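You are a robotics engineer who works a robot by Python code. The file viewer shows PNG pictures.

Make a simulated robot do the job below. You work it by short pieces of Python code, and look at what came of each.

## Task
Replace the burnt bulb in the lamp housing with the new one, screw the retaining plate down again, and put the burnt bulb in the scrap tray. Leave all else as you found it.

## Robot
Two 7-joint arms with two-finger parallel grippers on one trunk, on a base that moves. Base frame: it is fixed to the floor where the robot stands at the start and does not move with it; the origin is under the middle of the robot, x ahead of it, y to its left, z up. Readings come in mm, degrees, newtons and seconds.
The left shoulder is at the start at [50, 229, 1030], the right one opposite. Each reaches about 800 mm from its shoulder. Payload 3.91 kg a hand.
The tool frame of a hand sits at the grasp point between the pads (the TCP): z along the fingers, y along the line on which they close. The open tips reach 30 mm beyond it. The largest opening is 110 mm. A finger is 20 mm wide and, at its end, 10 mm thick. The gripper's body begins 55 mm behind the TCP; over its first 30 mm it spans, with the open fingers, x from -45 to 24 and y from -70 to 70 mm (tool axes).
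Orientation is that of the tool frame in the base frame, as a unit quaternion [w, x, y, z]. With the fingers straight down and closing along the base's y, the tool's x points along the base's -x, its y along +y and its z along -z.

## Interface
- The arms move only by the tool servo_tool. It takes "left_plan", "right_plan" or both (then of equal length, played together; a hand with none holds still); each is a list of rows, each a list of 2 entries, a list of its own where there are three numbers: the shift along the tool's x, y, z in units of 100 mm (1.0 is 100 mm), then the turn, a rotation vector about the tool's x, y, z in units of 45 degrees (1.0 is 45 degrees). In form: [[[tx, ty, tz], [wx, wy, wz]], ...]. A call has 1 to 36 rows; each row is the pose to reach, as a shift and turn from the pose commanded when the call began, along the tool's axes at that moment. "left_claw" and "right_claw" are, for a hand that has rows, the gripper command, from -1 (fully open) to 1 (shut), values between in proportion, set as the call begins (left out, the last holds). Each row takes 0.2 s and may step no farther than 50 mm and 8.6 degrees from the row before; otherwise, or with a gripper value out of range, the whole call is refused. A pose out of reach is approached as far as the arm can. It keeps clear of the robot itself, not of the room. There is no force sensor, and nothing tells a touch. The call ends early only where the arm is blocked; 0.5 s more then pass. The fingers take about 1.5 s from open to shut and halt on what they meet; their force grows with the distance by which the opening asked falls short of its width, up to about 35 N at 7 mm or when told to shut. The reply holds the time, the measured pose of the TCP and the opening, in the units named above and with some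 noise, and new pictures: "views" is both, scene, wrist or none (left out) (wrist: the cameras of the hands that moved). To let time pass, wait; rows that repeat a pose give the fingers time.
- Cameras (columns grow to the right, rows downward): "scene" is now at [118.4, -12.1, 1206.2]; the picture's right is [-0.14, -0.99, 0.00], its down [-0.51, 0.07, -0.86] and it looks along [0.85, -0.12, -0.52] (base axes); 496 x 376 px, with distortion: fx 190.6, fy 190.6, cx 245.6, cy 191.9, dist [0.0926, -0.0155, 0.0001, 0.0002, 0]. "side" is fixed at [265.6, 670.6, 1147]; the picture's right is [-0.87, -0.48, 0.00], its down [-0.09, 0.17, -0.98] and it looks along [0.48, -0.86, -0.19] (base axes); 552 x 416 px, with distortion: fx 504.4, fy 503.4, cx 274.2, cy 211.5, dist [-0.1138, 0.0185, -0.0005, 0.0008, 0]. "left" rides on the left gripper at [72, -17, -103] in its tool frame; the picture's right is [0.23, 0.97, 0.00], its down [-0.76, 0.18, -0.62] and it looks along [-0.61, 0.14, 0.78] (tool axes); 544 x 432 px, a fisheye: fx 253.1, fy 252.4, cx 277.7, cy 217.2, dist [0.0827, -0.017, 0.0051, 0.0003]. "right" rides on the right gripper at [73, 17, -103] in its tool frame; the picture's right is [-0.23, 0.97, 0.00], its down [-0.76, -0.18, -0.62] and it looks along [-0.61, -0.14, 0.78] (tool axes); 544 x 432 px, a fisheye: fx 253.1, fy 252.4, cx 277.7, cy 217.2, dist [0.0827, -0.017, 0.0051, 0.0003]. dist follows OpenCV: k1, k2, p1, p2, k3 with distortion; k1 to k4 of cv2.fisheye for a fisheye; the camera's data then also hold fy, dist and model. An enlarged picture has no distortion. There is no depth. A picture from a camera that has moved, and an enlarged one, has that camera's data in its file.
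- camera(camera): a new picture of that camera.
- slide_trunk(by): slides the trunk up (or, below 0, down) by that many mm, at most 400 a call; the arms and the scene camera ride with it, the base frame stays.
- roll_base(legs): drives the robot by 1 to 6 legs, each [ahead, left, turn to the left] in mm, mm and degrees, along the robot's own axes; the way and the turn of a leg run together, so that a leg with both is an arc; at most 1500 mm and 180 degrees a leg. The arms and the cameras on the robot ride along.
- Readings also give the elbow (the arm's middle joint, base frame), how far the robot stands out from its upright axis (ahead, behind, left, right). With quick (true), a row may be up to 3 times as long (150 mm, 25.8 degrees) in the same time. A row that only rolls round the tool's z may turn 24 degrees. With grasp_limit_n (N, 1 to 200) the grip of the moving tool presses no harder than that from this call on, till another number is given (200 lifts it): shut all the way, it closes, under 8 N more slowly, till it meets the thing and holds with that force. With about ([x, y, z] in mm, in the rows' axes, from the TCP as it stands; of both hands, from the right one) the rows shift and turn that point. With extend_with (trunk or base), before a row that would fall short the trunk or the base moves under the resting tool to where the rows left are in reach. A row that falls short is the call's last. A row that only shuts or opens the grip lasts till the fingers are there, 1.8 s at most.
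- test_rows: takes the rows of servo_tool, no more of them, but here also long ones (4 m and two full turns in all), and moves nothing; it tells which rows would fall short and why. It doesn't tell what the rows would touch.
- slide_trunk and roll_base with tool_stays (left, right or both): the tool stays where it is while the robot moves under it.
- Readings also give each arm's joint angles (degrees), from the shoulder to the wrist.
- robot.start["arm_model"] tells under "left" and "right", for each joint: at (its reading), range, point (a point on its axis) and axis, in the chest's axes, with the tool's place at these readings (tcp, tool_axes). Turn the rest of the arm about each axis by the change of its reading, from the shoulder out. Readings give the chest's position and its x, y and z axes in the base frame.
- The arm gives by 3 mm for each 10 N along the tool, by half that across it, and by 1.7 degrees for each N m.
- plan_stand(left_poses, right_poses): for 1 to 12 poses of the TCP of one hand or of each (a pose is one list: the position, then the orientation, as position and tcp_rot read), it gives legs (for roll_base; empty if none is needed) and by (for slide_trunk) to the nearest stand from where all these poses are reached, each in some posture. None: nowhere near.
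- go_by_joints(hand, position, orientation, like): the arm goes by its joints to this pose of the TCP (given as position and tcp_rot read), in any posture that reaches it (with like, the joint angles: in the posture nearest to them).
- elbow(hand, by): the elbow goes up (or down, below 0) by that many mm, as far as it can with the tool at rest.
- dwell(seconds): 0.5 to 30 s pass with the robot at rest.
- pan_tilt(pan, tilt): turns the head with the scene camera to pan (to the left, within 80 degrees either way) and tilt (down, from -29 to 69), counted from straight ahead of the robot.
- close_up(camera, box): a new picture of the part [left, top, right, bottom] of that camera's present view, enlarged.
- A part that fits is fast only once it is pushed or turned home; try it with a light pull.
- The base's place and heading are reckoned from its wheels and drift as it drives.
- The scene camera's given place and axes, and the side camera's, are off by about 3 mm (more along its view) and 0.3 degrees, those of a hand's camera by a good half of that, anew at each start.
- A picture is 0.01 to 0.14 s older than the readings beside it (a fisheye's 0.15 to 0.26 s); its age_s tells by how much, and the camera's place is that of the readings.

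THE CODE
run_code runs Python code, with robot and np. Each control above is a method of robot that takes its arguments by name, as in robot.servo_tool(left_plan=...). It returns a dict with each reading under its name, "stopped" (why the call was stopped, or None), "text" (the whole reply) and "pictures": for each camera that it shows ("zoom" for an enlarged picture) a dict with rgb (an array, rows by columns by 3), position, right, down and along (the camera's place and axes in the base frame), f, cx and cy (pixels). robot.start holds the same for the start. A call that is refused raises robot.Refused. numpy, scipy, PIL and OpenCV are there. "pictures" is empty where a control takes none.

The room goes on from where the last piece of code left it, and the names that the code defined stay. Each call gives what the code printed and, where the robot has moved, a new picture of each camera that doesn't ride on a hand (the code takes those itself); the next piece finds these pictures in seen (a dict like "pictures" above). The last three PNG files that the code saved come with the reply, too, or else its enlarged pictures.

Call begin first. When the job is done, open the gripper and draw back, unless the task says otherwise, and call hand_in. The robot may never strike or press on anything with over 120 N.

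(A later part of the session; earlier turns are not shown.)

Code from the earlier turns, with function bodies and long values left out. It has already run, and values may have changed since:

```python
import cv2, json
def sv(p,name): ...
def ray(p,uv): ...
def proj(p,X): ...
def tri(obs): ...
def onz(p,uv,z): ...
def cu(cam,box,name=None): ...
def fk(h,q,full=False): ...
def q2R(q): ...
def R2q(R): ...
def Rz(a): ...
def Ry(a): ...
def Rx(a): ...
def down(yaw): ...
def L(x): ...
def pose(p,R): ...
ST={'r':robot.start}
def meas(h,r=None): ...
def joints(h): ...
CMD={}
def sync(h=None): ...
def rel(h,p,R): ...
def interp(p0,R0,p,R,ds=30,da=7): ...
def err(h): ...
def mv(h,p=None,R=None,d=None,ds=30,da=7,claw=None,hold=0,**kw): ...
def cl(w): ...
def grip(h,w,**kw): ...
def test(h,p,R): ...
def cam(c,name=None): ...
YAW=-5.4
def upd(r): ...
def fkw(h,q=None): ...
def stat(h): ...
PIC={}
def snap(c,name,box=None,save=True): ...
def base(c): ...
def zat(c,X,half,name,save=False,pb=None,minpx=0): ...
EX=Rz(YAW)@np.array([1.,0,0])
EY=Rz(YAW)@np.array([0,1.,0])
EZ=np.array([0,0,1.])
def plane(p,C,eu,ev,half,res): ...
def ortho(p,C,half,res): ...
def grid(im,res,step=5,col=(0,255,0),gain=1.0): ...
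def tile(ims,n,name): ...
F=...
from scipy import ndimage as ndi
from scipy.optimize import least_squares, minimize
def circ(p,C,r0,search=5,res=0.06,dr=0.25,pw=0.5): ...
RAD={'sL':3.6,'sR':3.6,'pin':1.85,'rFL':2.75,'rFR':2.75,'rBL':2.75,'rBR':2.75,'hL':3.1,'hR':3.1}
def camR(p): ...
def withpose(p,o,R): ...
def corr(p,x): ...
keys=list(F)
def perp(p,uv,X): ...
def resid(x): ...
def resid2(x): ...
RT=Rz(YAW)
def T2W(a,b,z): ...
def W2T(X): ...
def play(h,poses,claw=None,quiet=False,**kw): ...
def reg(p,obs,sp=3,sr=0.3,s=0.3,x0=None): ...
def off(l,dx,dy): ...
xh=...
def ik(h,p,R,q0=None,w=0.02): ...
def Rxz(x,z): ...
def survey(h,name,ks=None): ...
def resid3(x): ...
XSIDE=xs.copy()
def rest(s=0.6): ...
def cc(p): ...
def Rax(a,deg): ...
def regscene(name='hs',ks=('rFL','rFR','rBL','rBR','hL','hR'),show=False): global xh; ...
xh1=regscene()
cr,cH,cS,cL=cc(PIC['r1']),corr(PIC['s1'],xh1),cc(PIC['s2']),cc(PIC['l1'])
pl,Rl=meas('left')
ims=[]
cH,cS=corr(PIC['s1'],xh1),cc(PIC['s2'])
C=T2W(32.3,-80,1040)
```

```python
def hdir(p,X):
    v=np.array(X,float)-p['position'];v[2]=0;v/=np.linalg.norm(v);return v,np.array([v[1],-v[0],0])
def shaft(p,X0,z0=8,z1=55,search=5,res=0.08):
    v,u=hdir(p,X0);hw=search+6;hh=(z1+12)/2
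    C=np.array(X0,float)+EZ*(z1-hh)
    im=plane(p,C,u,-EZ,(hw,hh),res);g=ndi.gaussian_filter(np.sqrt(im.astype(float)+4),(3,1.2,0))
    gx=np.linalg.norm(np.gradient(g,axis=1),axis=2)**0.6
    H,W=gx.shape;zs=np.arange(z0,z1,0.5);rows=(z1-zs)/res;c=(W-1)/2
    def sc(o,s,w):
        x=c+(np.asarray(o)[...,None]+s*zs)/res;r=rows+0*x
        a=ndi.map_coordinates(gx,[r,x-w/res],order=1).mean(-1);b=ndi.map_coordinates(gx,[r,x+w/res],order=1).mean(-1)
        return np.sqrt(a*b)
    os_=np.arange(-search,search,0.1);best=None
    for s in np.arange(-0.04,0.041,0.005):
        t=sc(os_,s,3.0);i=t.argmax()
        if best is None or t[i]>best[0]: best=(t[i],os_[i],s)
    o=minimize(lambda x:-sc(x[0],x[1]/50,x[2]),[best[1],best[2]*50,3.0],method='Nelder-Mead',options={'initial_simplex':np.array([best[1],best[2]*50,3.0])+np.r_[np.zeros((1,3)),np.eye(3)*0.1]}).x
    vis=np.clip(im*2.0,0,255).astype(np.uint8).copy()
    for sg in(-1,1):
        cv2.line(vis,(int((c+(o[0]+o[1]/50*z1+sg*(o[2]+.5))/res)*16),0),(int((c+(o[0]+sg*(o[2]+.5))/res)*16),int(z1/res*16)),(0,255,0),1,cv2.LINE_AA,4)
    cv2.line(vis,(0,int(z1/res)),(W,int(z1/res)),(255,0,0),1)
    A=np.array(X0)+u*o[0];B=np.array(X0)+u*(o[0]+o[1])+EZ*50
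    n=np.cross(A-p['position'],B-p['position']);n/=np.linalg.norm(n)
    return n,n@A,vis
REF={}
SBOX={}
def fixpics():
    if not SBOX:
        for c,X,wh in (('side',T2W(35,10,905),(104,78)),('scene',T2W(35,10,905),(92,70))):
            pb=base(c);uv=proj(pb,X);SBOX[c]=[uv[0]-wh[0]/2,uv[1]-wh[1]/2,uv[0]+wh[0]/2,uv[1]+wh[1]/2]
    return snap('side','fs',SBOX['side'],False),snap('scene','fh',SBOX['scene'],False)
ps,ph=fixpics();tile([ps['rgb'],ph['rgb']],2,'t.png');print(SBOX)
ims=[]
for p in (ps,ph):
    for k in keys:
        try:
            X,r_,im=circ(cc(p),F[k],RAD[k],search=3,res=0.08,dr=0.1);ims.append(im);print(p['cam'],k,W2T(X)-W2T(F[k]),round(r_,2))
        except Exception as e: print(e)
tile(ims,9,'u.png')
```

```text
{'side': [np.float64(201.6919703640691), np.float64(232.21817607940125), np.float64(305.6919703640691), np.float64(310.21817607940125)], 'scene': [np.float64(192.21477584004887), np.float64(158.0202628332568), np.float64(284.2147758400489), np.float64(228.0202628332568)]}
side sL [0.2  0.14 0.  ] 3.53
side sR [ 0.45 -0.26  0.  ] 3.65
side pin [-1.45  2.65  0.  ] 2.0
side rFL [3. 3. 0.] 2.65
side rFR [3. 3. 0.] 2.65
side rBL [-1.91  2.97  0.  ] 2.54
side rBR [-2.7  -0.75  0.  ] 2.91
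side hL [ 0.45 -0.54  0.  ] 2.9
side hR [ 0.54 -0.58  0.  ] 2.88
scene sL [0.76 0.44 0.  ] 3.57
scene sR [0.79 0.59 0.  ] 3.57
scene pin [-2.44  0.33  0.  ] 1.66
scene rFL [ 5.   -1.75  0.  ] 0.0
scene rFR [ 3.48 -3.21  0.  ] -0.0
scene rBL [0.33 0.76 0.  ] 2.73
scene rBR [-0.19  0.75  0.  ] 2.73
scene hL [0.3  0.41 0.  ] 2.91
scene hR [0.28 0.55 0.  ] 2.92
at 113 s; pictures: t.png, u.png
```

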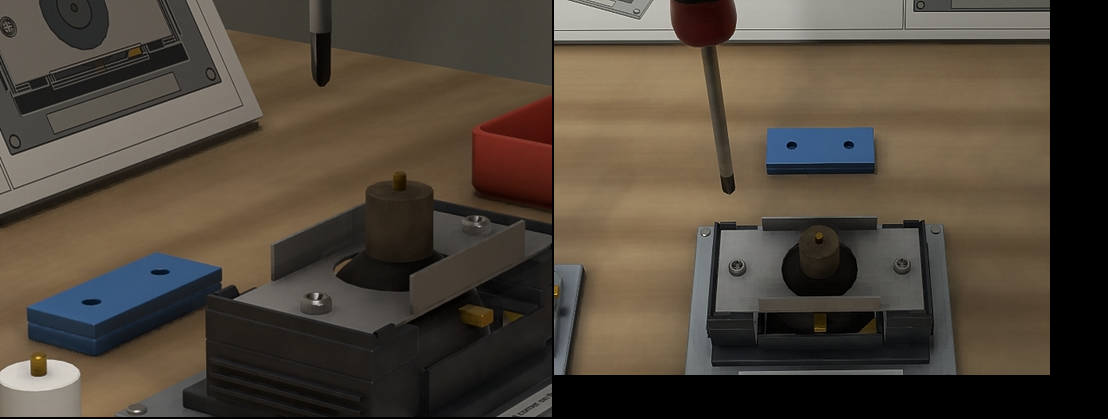

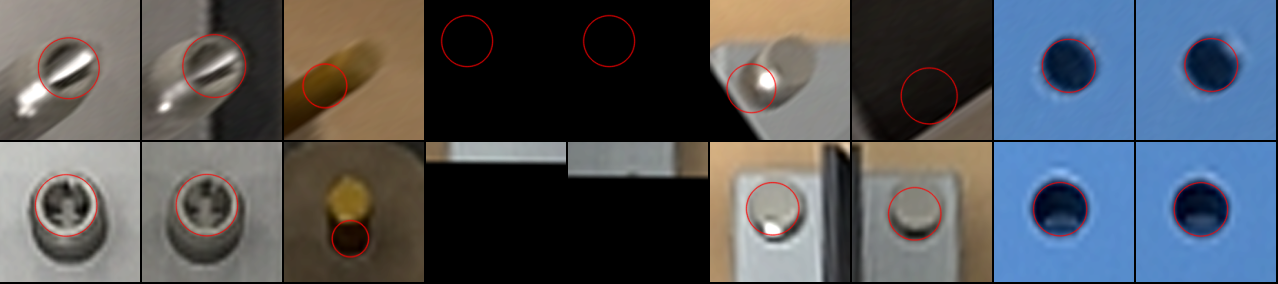

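```python
SBOX['scene'][1]+=6;SBOX['scene'][3]+=6
SBOX['side'][1]-=4;SBOX['side'][3]-=4
ps,ph=fixpics()
def circuv(p,k,**kw):
    c=cc(p);X=circ(c,F[k],RAD[k],search=2,res=0.08,dr=0.1)[0];return proj(c,X)
XSIDE,e=reg(ps,[(F[k],circuv(ps,k)) for k in ('sL','sR','hL','hR')],sp=1,sr=0.1,s=0.05,x0=XSIDE);print(XSIDE,e)
xh,e=reg(ph,[(F[k],circuv(ph,k)) for k in ('sL','sR','hL','hR')],sp=1,sr=0.1,s=0.05,x0=xh);print(xh,e)
REF['scene']=corr(ph,xh)
def match(ref,cur,uv,w=14,s=12):
    u,v=int(round(uv[0])),int(round(uv[1]))
    f=lambda a:ndi.gaussian_gradient_magnitude(np.sqrt(a.astype(np.float32).mean(2)+4),0.8)
    A=f(ref['rgb']);B=f(cur['rgb'])
    t=A[v-w:v+w+1,u-w:u+w+1];y0=max(0,v-w-s);x0=max(0,u-w-s);b=B[y0:v+w+s+1,x0:u+w+s+1]
    m=cv2.matchTemplate(b,t,cv2.TM_CCOEFF_NORMED);iy,ix=np.unravel_index(m.argmax(),m.shape)
    def sub(a,b,c): return 0.5*(a-c)/(a-2*b+c)
    if not(0<iy<m.shape[0]-1 and 0<ix<m.shape[1]-1): return np.array(uv),0
    return np.array(uv)+[x0+ix+sub(*m[iy,ix-1:ix+2])-(u-w),y0+iy+sub(*m[iy-1:iy+2,ix])-(v-w)],m.max()
def scenefix(ph,ks=('rBL','rBR','rFL','rFR'),verbose=False):
    ref=REF['scene'];obs=[]
    for k in ks:
        uv,q=match(ref,ph,proj(ref,F[k]),w=9)
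        if q>0.75: obs.append((F[k],uv))
    p=withpose(ph,ref['position'],camR(ref))
    x,e=reg(p,obs,sp=2,sr=0.05,s=0.1)
    if verbose or len(obs)<2 or e.max()>0.4: print('scenefix',len(obs),x,e)
    return corr(p,x)
TIP=np.array([0,0,170.])
def tipcmd(): return CMD['left'][0]+CMD['left'][1]@TIP
def tipmeas(X0=None,z0=8,z1=45,wait=True,verbose=False):
    if wait: rest(0.5)
    X0=tipcmd() if X0 is None else X0
    ps,ph=fixpics();cs,ch=cc(ps),scenefix(ph,verbose=verbose)
    PIC['cs'],PIC['ch']=cs,ch
    X=np.array(X0,float)
    n1,d1,v1=shaft(cs,X,z0,z1);n2,d2,v2=shaft(ch,X,z0,z1)
    X=np.linalg.solve(np.array([n1,n2,EZ]),[d1,d2,X[2]])
    v,u=hdir(cs,X)
    v3=grid(plane(cs,X,u,-EZ,(11,17),0.08),0.08,2,gain=2.2)
    return X,v1,v2,v3
rows=[];ims=[]
mv('left',T2W(0,42,1100),down(YAW+90))
for yw in (90,180,270,180,90,0,-30):
    mv('left',R=down(YAW+yw),da=15)
    X,v1,v2,v3=tipmeas(z0=6,z1=38,verbose=True);print(yw,'tip',W2T(X),'tip-cmd',W2T(X)-W2T(tipcmd()),'tip-read',W2T(X)-W2T(meas('left')[0]+meas('left')[1]@TIP));ims+= [v1,v2,v3]
tile([cv2.resize(i,None,fx=.6,fy=.6,interpolation=cv2.INTER_AREA) for i in ims],9,'t.png')
```

```text
[-0.25 -5.83 -0.36 -0.28 -0.17 -0.08] [0.12 0.09 0.05 0.02]
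[ 1.88 -5.97  1.94 -0.02 -0.08 -0.28] [0.02 0.04 0.04 0.01]
left cmd [ 628.56   59.46 1100.  ] err [-0.36 -0.86 -2.3 ] [ 0.15 -0.17 -0.28] fk-cmd [-0.76 -0.37 -2.83] open 32.7 q [ 141.    11.8 -130.1  104.3  -41.2   62.4  -29.3] t 113.4
left cmd [ 628.56   59.46 1100.  ] err [-0.36 -0.86 -2.7 ] [ 0.15 -0.17 -0.19] fk-cmd [-0.15  0.18 -3.23] open 32.7 q [ 141.    11.8 -130.2  104.3  -41.3   62.4  -29.2] t 113.7
scenefix 4 [-0.    0.07 -0.21  0.01  0.    0.  ] [0.03 0.03 0.02 0.02]
90 tip [ -0.6   40.52 930.  ] tip-cmd [-0.6  -1.48  0.  ] tip-read [-0.6 -0.6  2.4]
left cmd [ 628.56   59.46 1100.  ] err [-1.36  0.64 -0.9 ] [-0.11  0.01 -0.1 ] fk-cmd [ 0.07  0.13 -2.2 ] open 32.7 q [ 141.3   11.7 -130.6  104.2  -40.6   62.1   60.2] t 115.8
scenefix 4 [ 0.02 -0.01 -0.61  0.02 -0.   -0.01] [0.03 0.07 0.03 0.05]
180 tip [  1.35  41.66 930.  ] tip-cmd [ 1.35 -0.34  0.  ] tip-read [ 2.63 -0.32  0.8 ]
left cmd [ 628.56   59.46 1100.  ] err [-1.56  0.64 -0.5 ] [-0.01 -0.16 -0.19] fk-cmd [-0.26  0.6  -2.11] open 32.7 q [ 144.2    9.2 -134.   104.4  -36.4   59.8  147. ] t 118.0
scenefix 4 [ 0.05  0.02 -0.37  0.01 -0.    0.01] [0.04 0.02 0.03 0.03]
270 tip [  0.07  44.04 930.  ] tip-cmd [0.07 2.04 0.  ] tip-read [-0.48  1.45  1.1 ]
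left cmd [ 628.56   59.46 1100.  ] err [ 0.64  0.84 -1.5 ] [ 0.11 -0.01  0.01] fk-cmd [ 0.58  0.21 -2.06] open 32.7 q [ 130.1   18.9 -117.   104.1  -54.6   72.2   70.1] t 120.1
scenefix 4 [ 0.01  0.04 -0.44  0.01  0.   -0.  ] [0.03 0.06 0.02 0.04]
180 tip [  1.24  41.77 930.  ] tip-cmd [ 1.24 -0.23  0.  ] tip-read [ 0.68 -1.37  0.9 ]
left cmd [ 628.56   59.46 1100.  ] err [ 0.34  0.94 -1.5 ] [ 0.07 -0.25 -0.11] fk-cmd [ 0.03  0.   -1.73] open 32.7 q [ 118.9   22.8 -103.8  104.3  -64.8   82.1  -13.7] t 122.2
scenefix 4 [ 0.05 -0.18 -0.67  0.01 -0.01  0.  ] [0.07 0.05 0.06 0.04]
90 tip [ -0.26  40.58 930.  ] tip-cmd [-0.26 -1.42  0.  ] tip-read [ 0.35 -1.21  0.3 ]
left cmd [ 628.56   59.46 1100.  ] err [-0.16  0.24 -1.8 ] [-0.01 -0.23  0.13] fk-cmd [ 0.42  0.29 -2.03] open 32.7 q [ 110.1   24.1  -93.7  104.2  -71.2   89.9 -100.6] t 124.4
scenefix 4 [ 0.01  0.06 -0.29  0.01  0.   -0.  ] [0.03 0.04 0.02 0.03]
0 tip [ -0.79  42.7  930.  ] tip-cmd [-0.79  0.7   0.  ] tip-read [-0.98  0.9   2.  ]
left cmd [ 628.56   59.46 1100.  ] err [-0.06  0.64 -0.1 ] [ 0.   -0.   -0.13] fk-cmd [ 0.36  0.42 -1.38] open 32.7 q [ 107.9   24.2  -91.1  104.1  -72.6   92.  -130.2] t 125.7
scenefix 4 [ 0.02  0.02 -0.5   0.01 -0.    0.  ] [0.04 0.04 0.03 0.03]
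-30 tip [ -1.53  43.53 930.  ] tip-cmd [-1.53  1.53  0.  ] tip-read [-1.51  0.88  1.4 ]
at 126 s; pictures: scene, side, t.png
```

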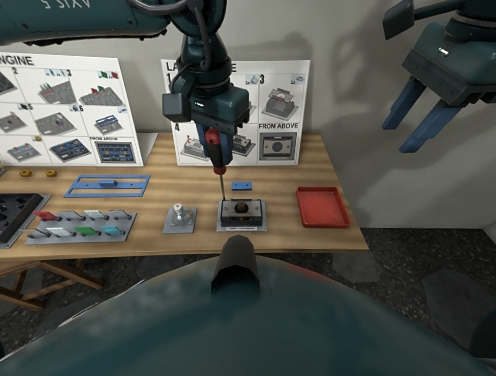

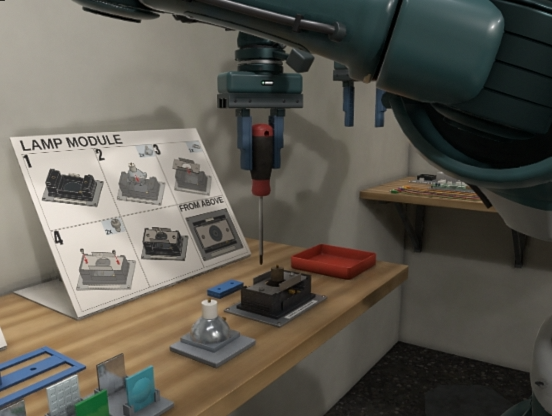

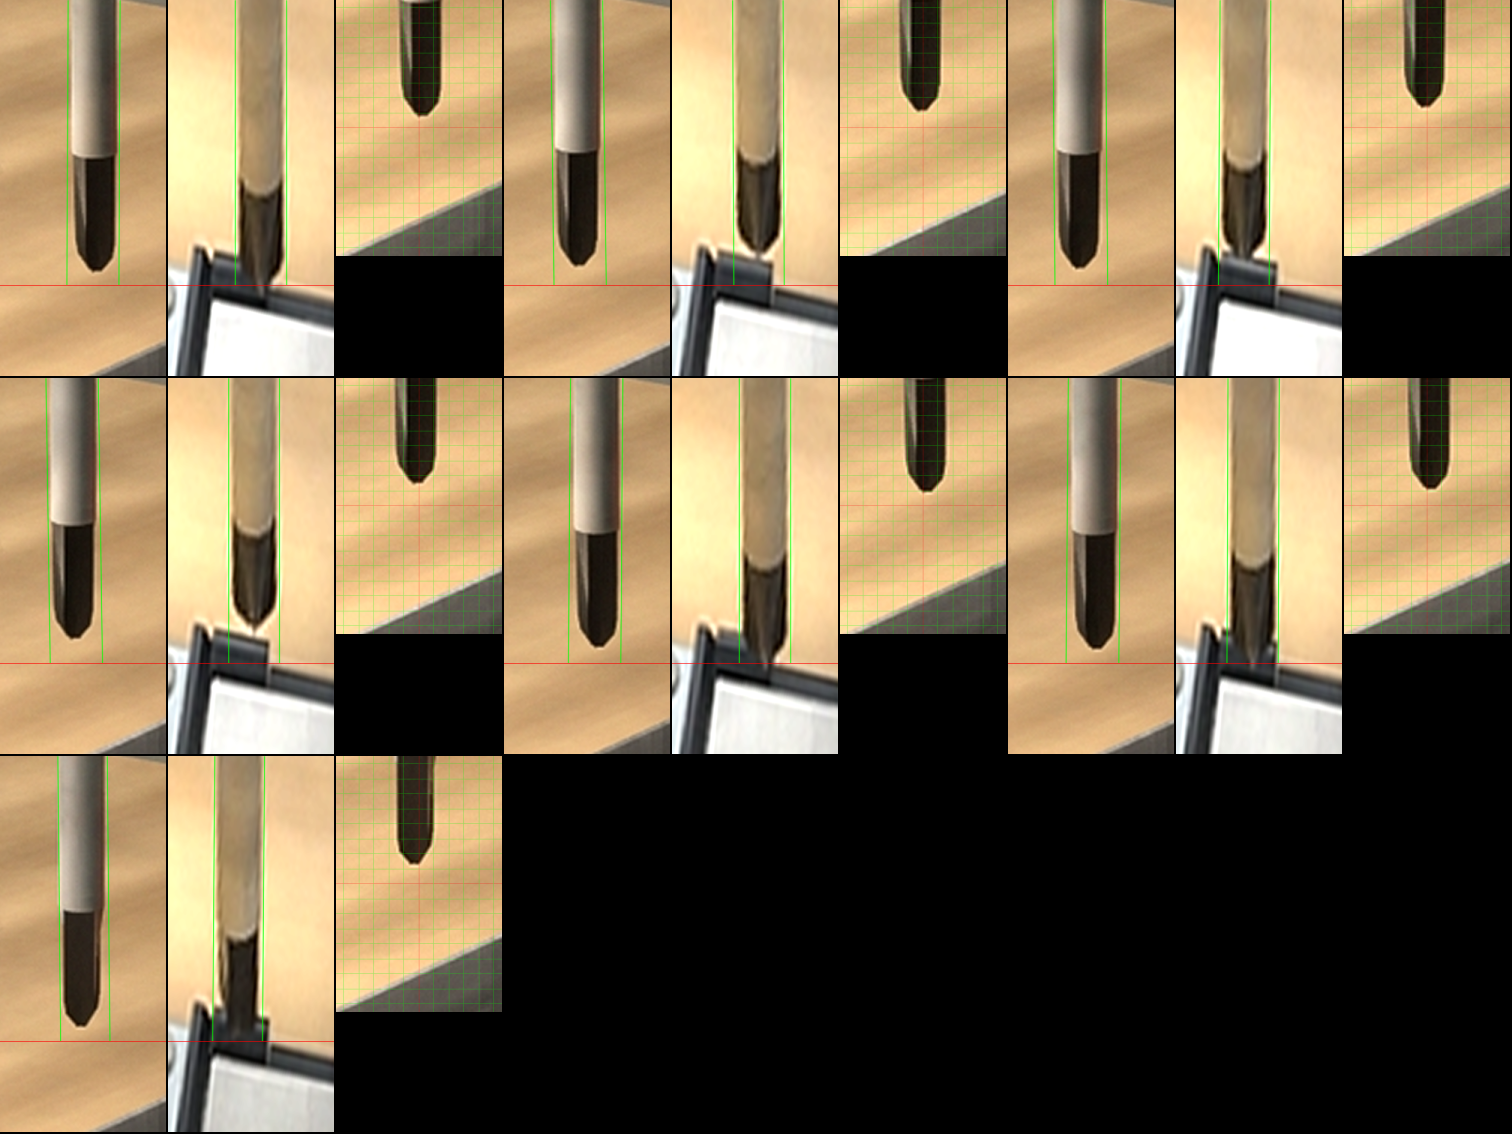

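```python
TIP=np.array([1.4,0.4,168.])
TS={'yaw':-30,'off':np.zeros(3)}
def tpose(X,yaw):
    R=down(YAW+yaw);return (np.array(X,float)-TS['off']-R@TIP,R)
def tipnow(): return tipcmd()+TS['off']
def tmove(X=None,yaw=None,d=None,ds=15,da=8,hold=0,quiet=True):
    X0=tipnow();y0=TS['yaw']
    X=X0.copy() if X is None else np.array(X,float)
    if d is not None: X=X+np.array(d,float)
    yaw=y0 if yaw is None else yaw
    n=max(1,int(np.ceil(np.linalg.norm(X-X0)/ds-1e-6)),int(np.ceil(abs(yaw-y0)/da-1e-6)))
    ps=[tpose(X0+(X-X0)*i/n,y0+(yaw-y0)*i/n) for i in range(1,n+1)]
    r=play('left',ps+ps[-1:]*hold,quiet=quiet);TS['yaw']=yaw
    return r
def bandz(cs,X):
    v,u=hdir(cs,X);res=0.05
    im=plane(cs,np.array(X)+EZ*15,u,-EZ,(1.8,7),res).astype(float).mean(2)
    pr=ndi.gaussian_filter1d(np.log(im+8).mean(1),3);g=-np.gradient(pr);i=g.argmax()
    return X[2]+15+7-i*res-15.2
def tm(z0=6,z1=38,say=True,X0=None,wait=True):
    X,v1,v2,v3=tipmeas(tipnow() if X0 is None else X0,z0,z1,wait=wait)
    X[2]=bandz(PIC['cs'],X)
    if say: print('yaw',TS['yaw'],'aim',W2T(tipnow()),'tip',W2T(X),'diff',W2T(X)-W2T(tipnow()),'rd',(err('left')[0]@RT),err('left')[1],'q7',joints('left')[6])
    return X
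def look(X,half=(11,13),res=0.07,gain=2.2,dz=0,step=2):
    out=[]
    for c in (PIC['cs'],PIC['ch']):
        v,u=hdir(c,X);out.append(grid(plane(c,np.array(X)+EZ*dz,u,-EZ,half,res),res,step,gain=gain))
    return out
mv('left',*tpose(T2W(0,42,930),-30));
tmove(F['sL']+[0,0,4],0)
X=tm();ims=look(F['sL'])
TS['off']+=X-tipnow();tmove(F['sL']+[0,0,2]);X=tm();ims+=look(F['sL'])
tile(ims,4,'t.png')
```

```text
left cmd [ 629.47   58.32 1098.  ] err [-0.97  0.08 -1.  ] [ 0.   -0.    0.12] fk-cmd [ 0.96  0.6  -2.18] open 32.7 q [ 107.6   24.   -91.3  103.9  -73.    91.8 -130. ] t 126.6
yaw 0 aim [ -0.28  41.82 900.34] tip [ -1.39  42.46 900.49] diff [-1.11  0.64  0.15] rd [-1.94 -0.96 -0.84] [0.   0.   0.01] q7 -99.9
yaw 0 aim [ -0.28  41.82 898.34] tip [  0.07  41.44 897.84] diff [ 0.34 -0.38 -0.5 ] rd [-1.07 -0.04 -1.79] [0.   0.   0.01] q7 -100.0
at 130 s; pictures: scene, side, t.png
```

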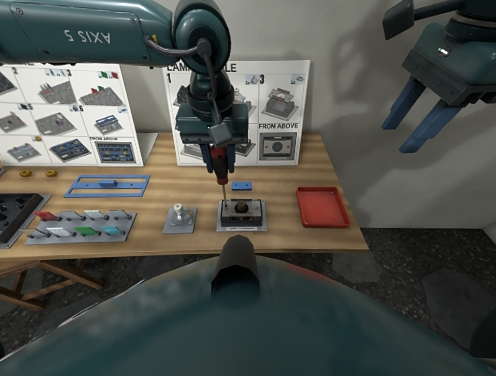

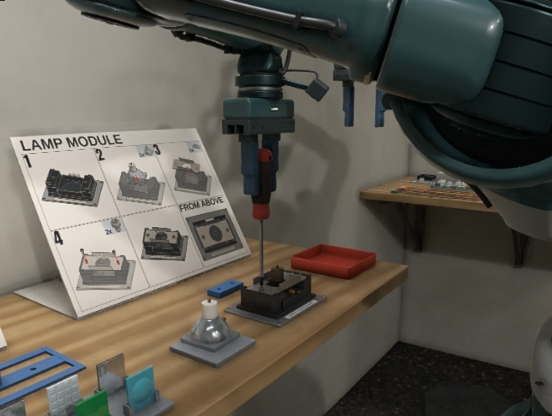

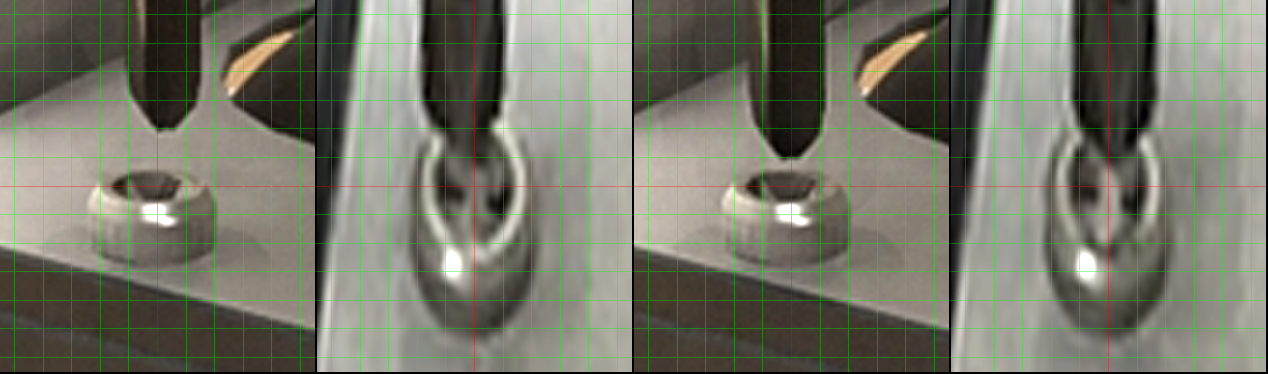

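```python
ims=[]
S=F['sL']+0.1*EY
for z in (895,894,893,892,891):
    tmove([S[0],S[1],z]);X=tm();ims+=look(F['sL'])[:1]
tile(ims,5,'t.png')
```

```text
yaw 0 aim [ -0.28  41.92 895.  ] tip [ -0.06  41.58 894.7 ] diff [ 0.21 -0.34 -0.3 ] rd [-0.88 -0.02 -0.25] [ 0.11 -0.01 -0.1 ] q7 -99.8
yaw 0 aim [ -0.28  41.92 894.  ] tip [ -0.46  41.71 894.1 ] diff [-0.18 -0.21  0.1 ] rd [-1.39  0.13 -0.75] [ 0.11 -0.12 -0.1 ] q7 -99.8
yaw 0 aim [ -0.28  41.92 893.  ] tip [ -0.2   41.79 893.8 ] diff [ 0.07 -0.13  0.8 ] rd [-1.39  0.13 -0.05] [ 0.11 -0.12 -0.1 ] q7 -99.8
yaw 0 aim [ -0.28  41.92 892.  ] tip [ -0.27  41.83 893.8 ] diff [ 0.01 -0.1   1.8 ] rd [-1.4   0.23  0.95] [ 0.11 -0.12 -0.1 ] q7 -99.8
yaw 0 aim [ -0.28  41.92 891.  ] tip [ -0.39  41.84 893.7 ] diff [-0.11 -0.08  2.7 ] rd [-0.79  0.09  1.05] [-0.13 -0.22 -0.1 ] q7 -99.9
at 135 s; pictures: scene, side, t.png
```

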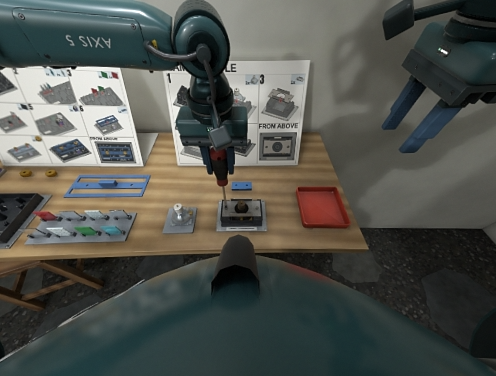

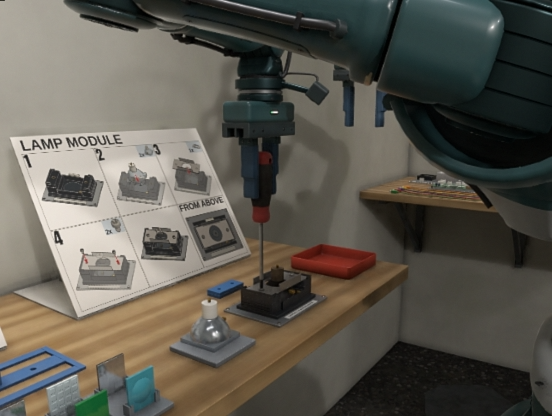

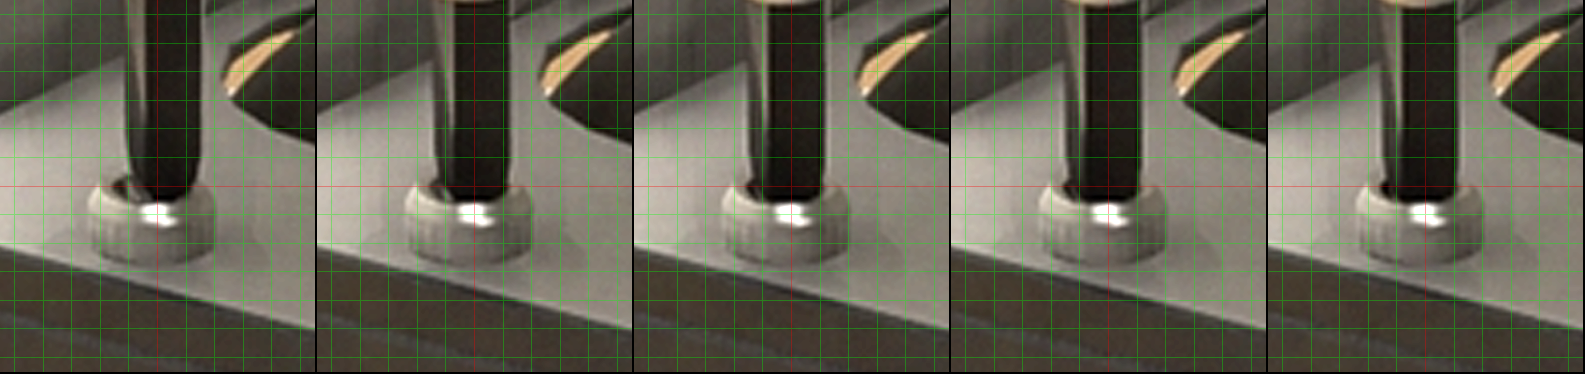

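```python
ims=[]
for yw in (20,45,90,150,225):
    tmove(yaw=yw,da=6);X=tm();ims+=look(F['sL'])[:1]
tile(ims,5,'t.png')
```

```text
yaw 20 aim [ -0.28  41.92 891.  ] tip [ -0.02  41.96 892.9 ] diff [0.25 0.04 1.9 ] rd [-1.65 -0.39  0.85] [ 0.24 -0.08  0.1 ] q7 -80.1
yaw 45 aim [ -0.28  41.92 891.  ] tip [ -2.8   46.53 894.75] diff [-2.52  4.61  3.75] rd [-1.89  0.27  0.15] [ 0.    0.   -0.23] q7 -55.9
yaw 90 aim [ -0.28  41.92 891.  ] tip [  0.52  41.98 892.85] diff [0.8  0.06 1.85] rd [-0.73 -0.29  0.15] [ 0.08 -0.08 -0.03] q7 -12.1
yaw 150 aim [ -0.28  41.92 891.  ] tip [ -0.77  41.93 893.2 ] diff [-0.5  0.   2.2] rd [-1.81 -0.07  0.45] [ 0.22 -0.07  0.02] q7 46.4
yaw 225 aim [ -0.28  41.92 891.  ] tip [  0.58  41.97 893.2 ] diff [0.85 0.05 2.2 ] rd [-1.06 -0.28  1.55] [0.18 0.19 0.02] q7 116.8
at 147 s; pictures: scene, side, t.png
```

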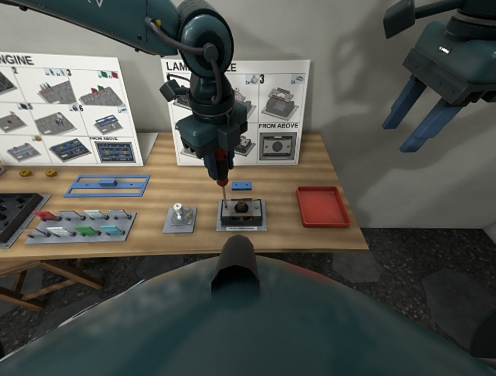

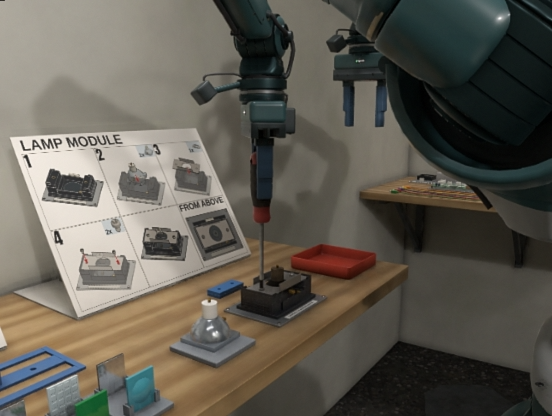

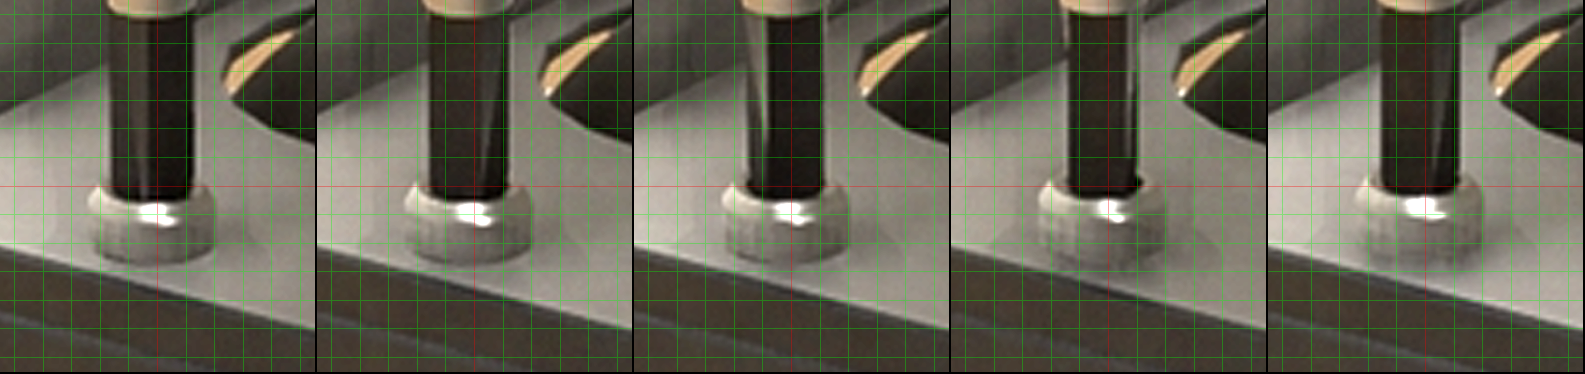

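```python
tmove([S[0],S[1],903],ds=4);X=tm();ims=look(F['sL'])
def topview(k,z=None,half=8):
    X=F[k].copy()
    if z is not None: X[2]=z
    p=zat('left',X,20,'tv',minpx=80)
    return grid(ortho(cc(p),X,half,0.045),0.045,2,gain=1.8)
tmove([S[0],S[1],910],yaw=200);rest();ims.append(topview('sL'))
tile(ims,5,'t.png')
```

```text
yaw 225 aim [ -0.28  41.92 903.  ] tip [  0.77  41.94 902.45] diff [ 1.04  0.02 -0.55] rd [ 0.68 -0.62 -2.15] [0.18 0.19 0.02] q7 116.2
at 150 s; pictures: scene, side, t.png
```

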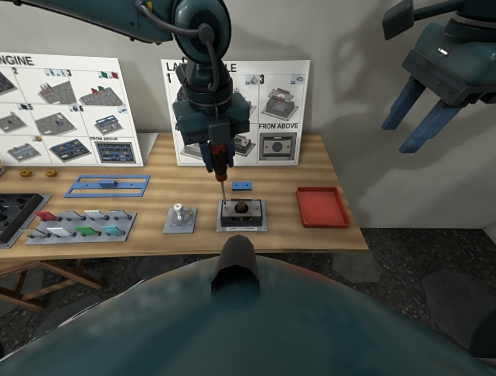

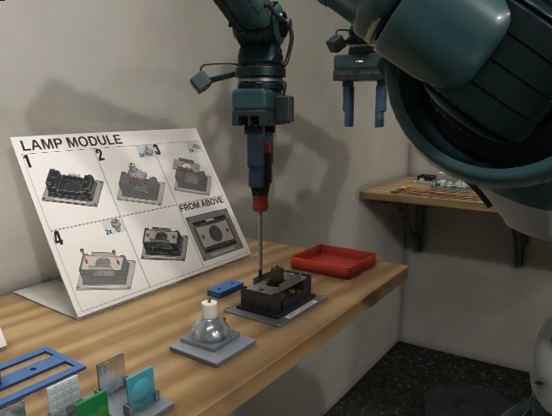

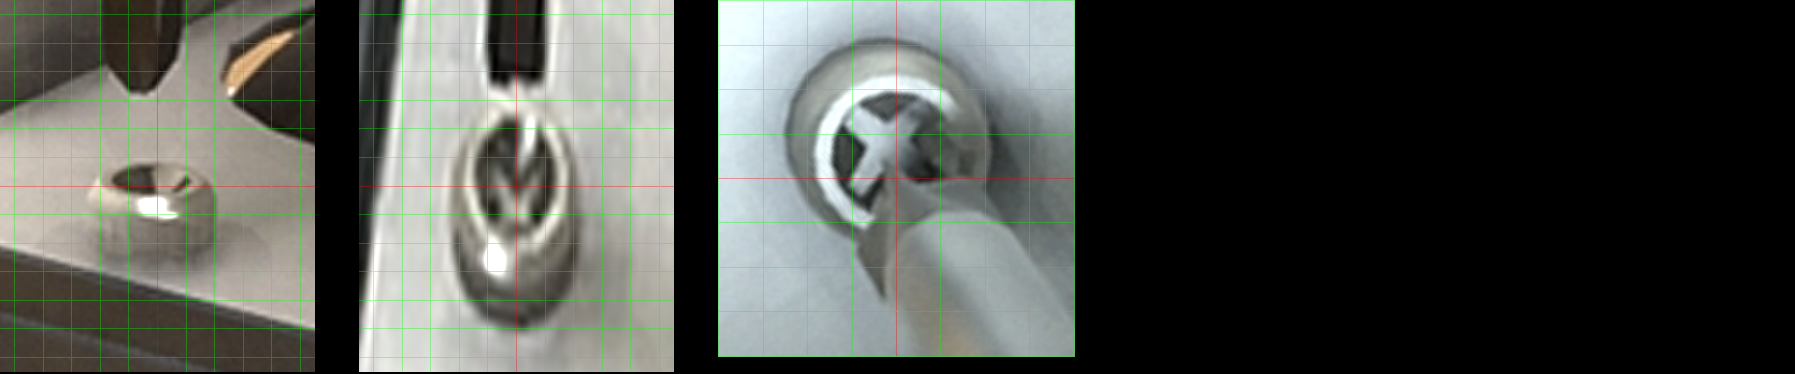

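```python
import time
t0=time.time()
def roll(yaw):
    p,R=CMD['left'];y0=TS['yaw'];n=max(1,int(np.ceil(abs(yaw-y0)/20)));X=tipnow()
    ps=[(p,down(YAW+y0+(yaw-y0)*i/n)) for i in range(1,n+1)]
    play('left',ps+[tpose(X,yaw)],quiet=True);TS['yaw']=yaw
def centre(S,z,tol=0.35,n=3,say=False):
    for i in range(n):
        tmove([S[0],S[1],z],ds=6);X=tm(say=say);d=X-tipnow()
        if np.linalg.norm(d)>4: print('odd tip measure',d);continue
        TS['off']+=d
        if np.linalg.norm(d[:2])<tol: break
    return X
def stroke(S,zs,y0,y1,pitch=0.8,pre=2.0):
    roll(y0);centre(S,zs+5.5)
    tmove([S[0],S[1],zs-pre],ds=2.5,hold=1)
    tmove([S[0],S[1],zs-pre+(y1-y0)/360*pitch],yaw=y1,da=8)
    X=tm();return X
ims=[];zs=893.2
for i in range(3):
    X=stroke(S,zs,-45,240);zs=X[2]
    tmove([S[0],S[1],zs+8],ds=4);tm(say=False);ims+=look(F['sL'],dz=3)[:1]
tile(ims,5,'t.png');print(time.time()-t0,TS)
```

```text
odd tip measure [-3.47  4.37  1.5 ]
yaw 240 aim [ -0.28  41.92 891.83] tip [ -0.72  41.88 893.98] diff [-0.44 -0.04  2.15] rd [-2.25  0.43 -0.18] [-0.26  0.25  0.02] q7 132.8
odd tip measure [-1.2   3.17  2.6 ]
odd tip measure [-1.35  3.17  2.6 ]
odd tip measure [-1.22  3.15  2.55]
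yaw 240 aim [ -0.28  41.92 892.62] tip [ -0.69  41.81 894.57] diff [-0.41 -0.11  1.95] rd [-1.76 -0.53 -1.17] [-0.    0.26 -0.09] q7 134.1
odd tip measure [-0.87  3.59  2.7 ]
odd tip measure [-0.87  3.59  2.75]
odd tip measure [-0.9   3.59  2.75]
yaw 240 aim [ -0.28  41.92 893.2 ] tip [ -0.66  41.81 895.2 ] diff [-0.39 -0.12  2.  ] rd [-2.36 -0.48 -0.75] [-0.06  0.36  0.07] q7 135.4
94.46492314338684 {'yaw': 240, 'off': array([-2.16,  0.64, -0.85])}
at 201 s; pictures: scene, side, t.png
```

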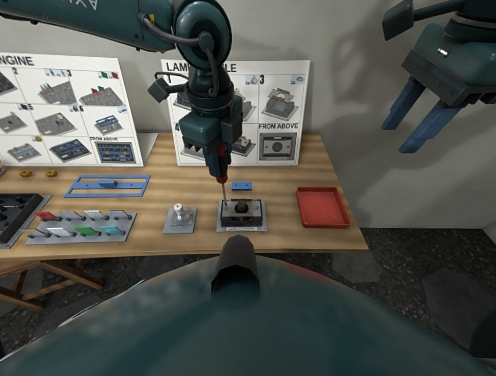

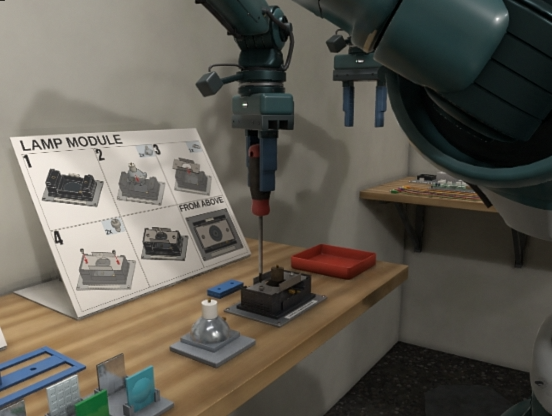

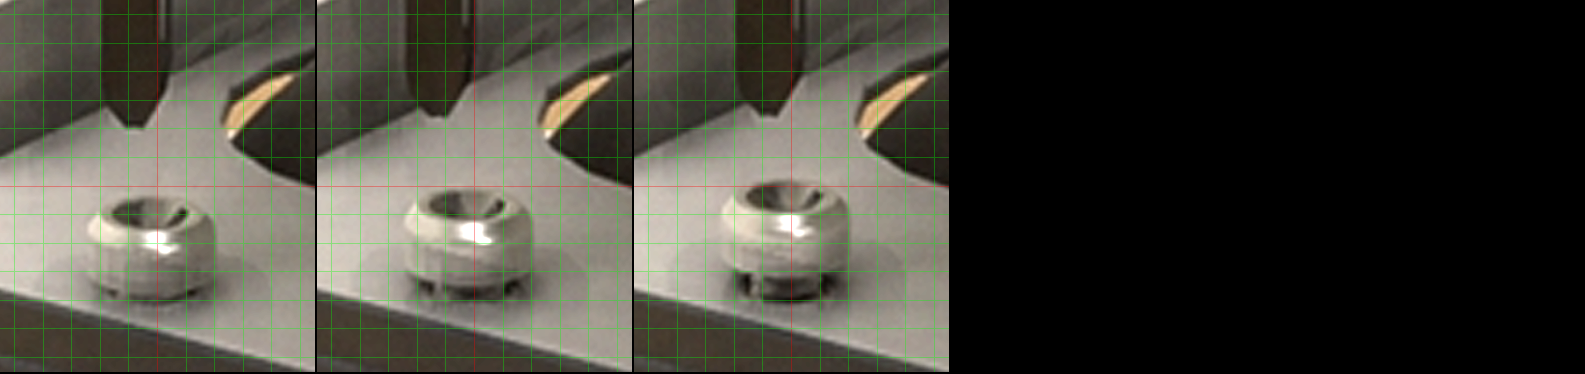

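```python
ims=[];tab=[]
tmove([S[0],S[1],906])
for yw in (240,180,120,60,0,-45,15,75,135,195,240):
    roll(yw);X,v1,v2,v3=tipmeas(tipnow(),6,38);X[2]=bandz(PIC['cs'],X);d=X-tipnow();tab.append((yw,*d));print(yw,d@RT,joints('left'));ims+=[v1,v2]
tile([cv2.resize(i,None,fx=.5,fy=.5,interpolation=cv2.INTER_AREA) for i in ims],8,'t.png')
```

```text
240 [0.74 0.42 0.7 ] [ 121.9   20.7 -111.8  105.5  -63.    74.5  135. ]
180 [1.2  0.17 0.65] [ 115.    23.1 -103.9  105.7  -68.7   80.8   78. ]
120 [2.66 0.44 0.7 ] [109.9  24.2 -97.9 105.5 -72.4  85.8  19.1]
60 [2.46 0.42 0.8 ] [106.4  24.3 -93.8 105.  -74.8  89.1 -40.2]
0 [ 1.78 -0.38  0.9 ] [102.2  24.1 -89.4 104.7 -77.8  92.6 -99.1]
-45 [ 1.35 -0.91  0.95] [ 100.5   23.9  -87.   104.9  -78.8   94.4 -143.6]
15 [ 1.28 -0.67  1.1 ] [103.8  24.1 -90.7 104.9 -76.6  91.6 -84.4]
75 [1.95 0.22 1.05] [107.1  24.2 -94.7 105.  -74.3  88.4 -25.6]
135 [ 2.11 -0.04  0.35] [111.5  23.9 -99.7 105.5 -71.4  84.2  33.6]
195 [ 2.77 -0.13  0.6 ] [ 116.7   22.5 -105.7  105.4  -67.3   79.4   91.9]
240 [1.27 0.57 0.65] [ 121.6   20.8 -111.3  105.5  -63.3   74.9  135. ]
at 220 s; pictures: scene, side, t.png
```

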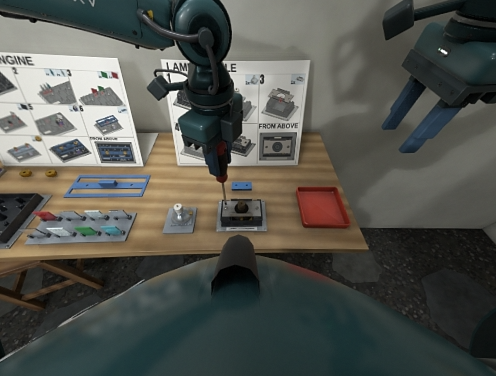

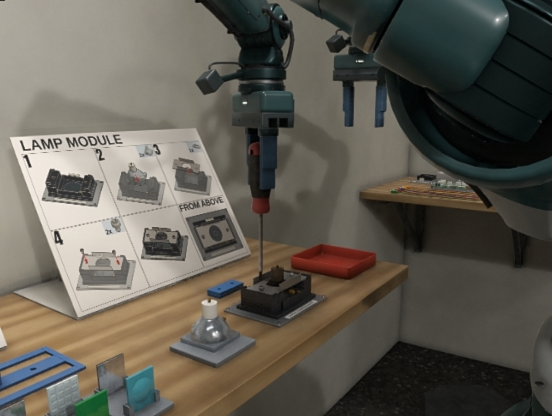

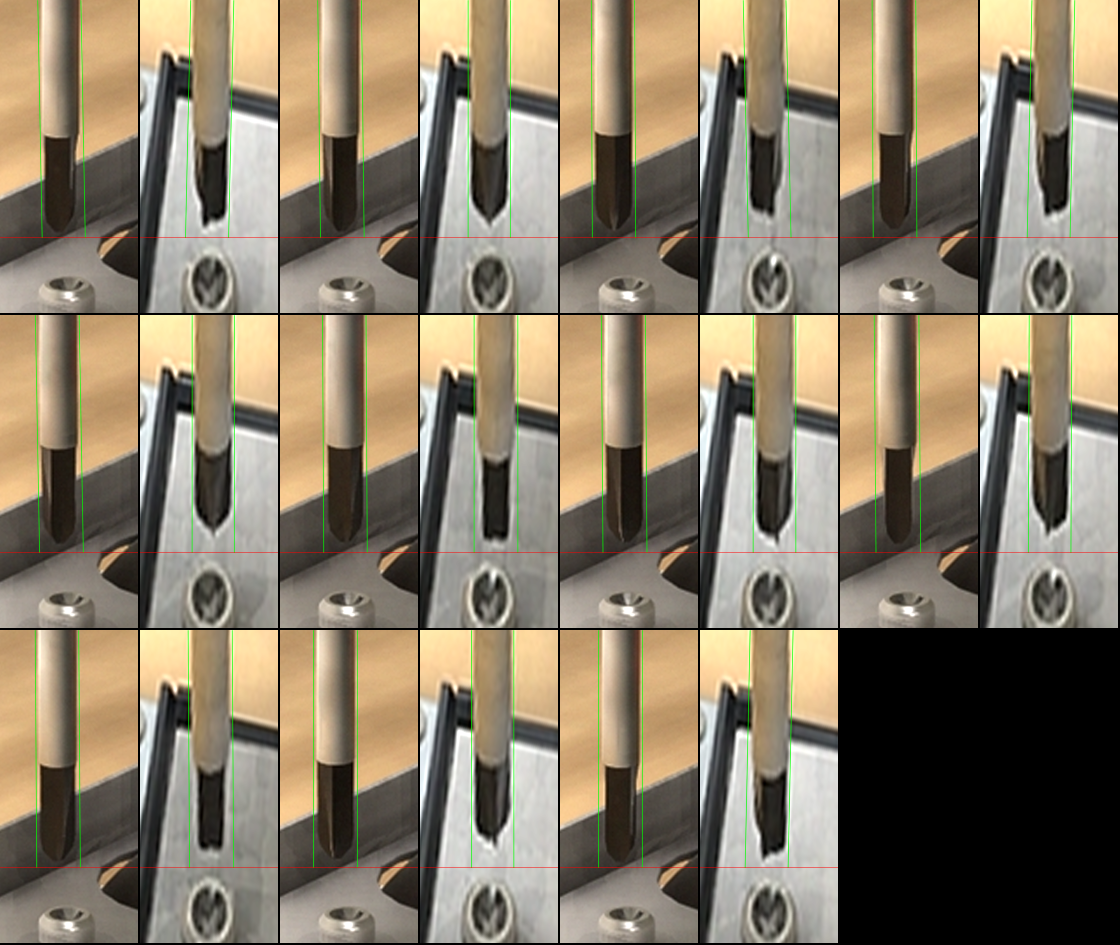

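```python
def shaft(p,X0,z0=18,z1=52,search=2.8,res=0.08):
    v,u=hdir(p,X0);hw=search+6;hh=(z1+8)/2
    ax=-(CMD['left'][1]@(TIP/np.linalg.norm(TIP)))
    C=np.array(X0,float)+ax*(z1-hh)
    im=plane(p,C,u,-ax,(hw,hh),res);g=ndi.gaussian_filter(np.sqrt(im.astype(float)+4),(3,1.2,0))
    gx=np.linalg.norm(np.gradient(g,axis=1),axis=2)**0.6
    H,W=gx.shape;c=(W-1)/2
    pr=gx[:int((z1-z0)/res)].mean(0);xs_=(np.arange(W)-c)*res
    best=None
    for w in (2.9,2.95,3.0,3.05,3.1):
        os_=np.arange(-search,search,0.02);t=np.sqrt(np.interp(os_-w,xs_,pr)*np.interp(os_+w,xs_,pr));i=t.argmax()
        if best is None or t[i]>best[0]: best=(t[i],os_[i],w)
    o=best[1]
    vis=np.clip(im*2.0,0,255).astype(np.uint8).copy()
    for sg in(-1,1):
        x=int(round(c+(o+sg*3.4)/res));cv2.line(vis,(x,0),(x,int(z1/res)),(0,255,0),1)
    cv2.line(vis,(0,int(z1/res)),(W,int(z1/res)),(255,0,0),1)
    A=np.array(X0)+u*o;B=A+ax*50
    n=np.cross(A-p['position'],B-p['position']);n/=np.linalg.norm(n)
    return n,n@A,vis
def tm(z0=18,z1=52,say=True,X0=None,wait=True):
    X,v1,v2,v3=tipmeas(tipnow() if X0 is None else X0,z0,z1,wait=wait);PIC['v']=[v1,v2]
    X[2]=bandz(PIC['cs'],X)
    if say: print('yaw',TS['yaw'],'aim',W2T(tipnow()),'tip',W2T(X),'diff',W2T(X)-W2T(tipnow()),'rd',(err('left')[0]@RT),err('left')[1],'q7',joints('left')[6])
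    return X
TS['off']+=np.array([1.8,0,0.75])
ims=[];tab=[]
tmove([S[0],S[1],903])
for yw in (240,165,90,15,-45,30,105,180,240):
    if yw>TS['yaw']: tmove(yaw=yw)
    else: roll(yw)
    X=tm();tab.append((yw,*(X-tipnow())));ims+=PIC['v']
tile([cv2.resize(i,None,fx=.5,fy=.5,interpolation=cv2.INTER_AREA) for i in ims],10,'t.png')
A=np.vstack([np.c_[np.eye(2),down(YAW+t[0])[:2,:2]] for t in tab]);b=np.concatenate([t[1:3] for t in tab])
s_=np.linalg.lstsq(A,b,rcond=None)[0];print(s_,(A@s_-b).reshape(-1,2))
```

```text
yaw 240 aim [ -0.28  41.92 903.  ] tip [ -0.38  42.21 903.25] diff [-0.11  0.29  0.25] rd [-2.   -0.05 -0.9 ] [ 0.05 -0.1  -0.34] q7 135.5
yaw 165 aim [ -0.28  41.92 903.  ] tip [ -0.07  42.22 903.1 ] diff [0.2 0.3 0.1] rd [-0.6   0.31 -2.4 ] [ 0.09 -0.13  0.12] q7 63.6
yaw 90 aim [ -0.28  41.92 903.  ] tip [  0.38  42.04 903.3 ] diff [0.65 0.12 0.3 ] rd [-0.64 -1.39 -1.  ] [ 0.    0.   -0.03] q7 -10.0
yaw 15 aim [ -0.28  41.92 903.  ] tip [ -0.2   41.71 903.45] diff [ 0.08 -0.21  0.45] rd [-2.4   0.07 -0.5 ] [0.   0.   0.16] q7 -83.6
yaw -45 aim [ -0.28  41.92 903.  ] tip [  0.09  42.88 903.65] diff [0.37 0.95 0.65] rd [-0.53  1.12 -1.9 ] [ 0.36 -0.04 -0.17] q7 -143.2
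yaw 30 aim [ -0.28  41.92 903.  ] tip [ -0.74  42.08 903.55] diff [-0.47  0.16  0.55] rd [-0.84  0.64 -1.  ] [ 0.11  0.02 -0.11] q7 -69.3
yaw 105 aim [ -0.28  41.92 903.  ] tip [  0.32  41.95 903.2 ] diff [0.6  0.03 0.2 ] rd [-1.53  0.24 -0.9 ] [-0.06 -0.25 -0.03] q7 4.9
yaw 180 aim [ -0.28  41.92 903.  ] tip [  0.2   42.09 902.65] diff [ 0.47  0.17 -0.35] rd [-0.53  0.45 -0.6 ] [ 0.12  0.11 -0.1 ] q7 78.0
yaw 240 aim [ -0.28  41.92 903.  ] tip [ -0.35  41.89 903.15] diff [-0.08 -0.03  0.15] rd [-2.04 -0.75 -2.6 ] [ 0.    0.   -0.09] q7 135.6
[ 0.19  0.18  0.16 -0.08] [[ 0.3   0.06]
 [ 0.14 -0.08]
 [-0.41 -0.04]
 [-0.01  0.29]
 [-0.43 -0.66]
 [ 0.53 -0.16]
 [-0.3   0.07]
 [-0.13  0.13]
 [ 0.3   0.38]]
at 239 s; pictures: scene, side, t.png
```

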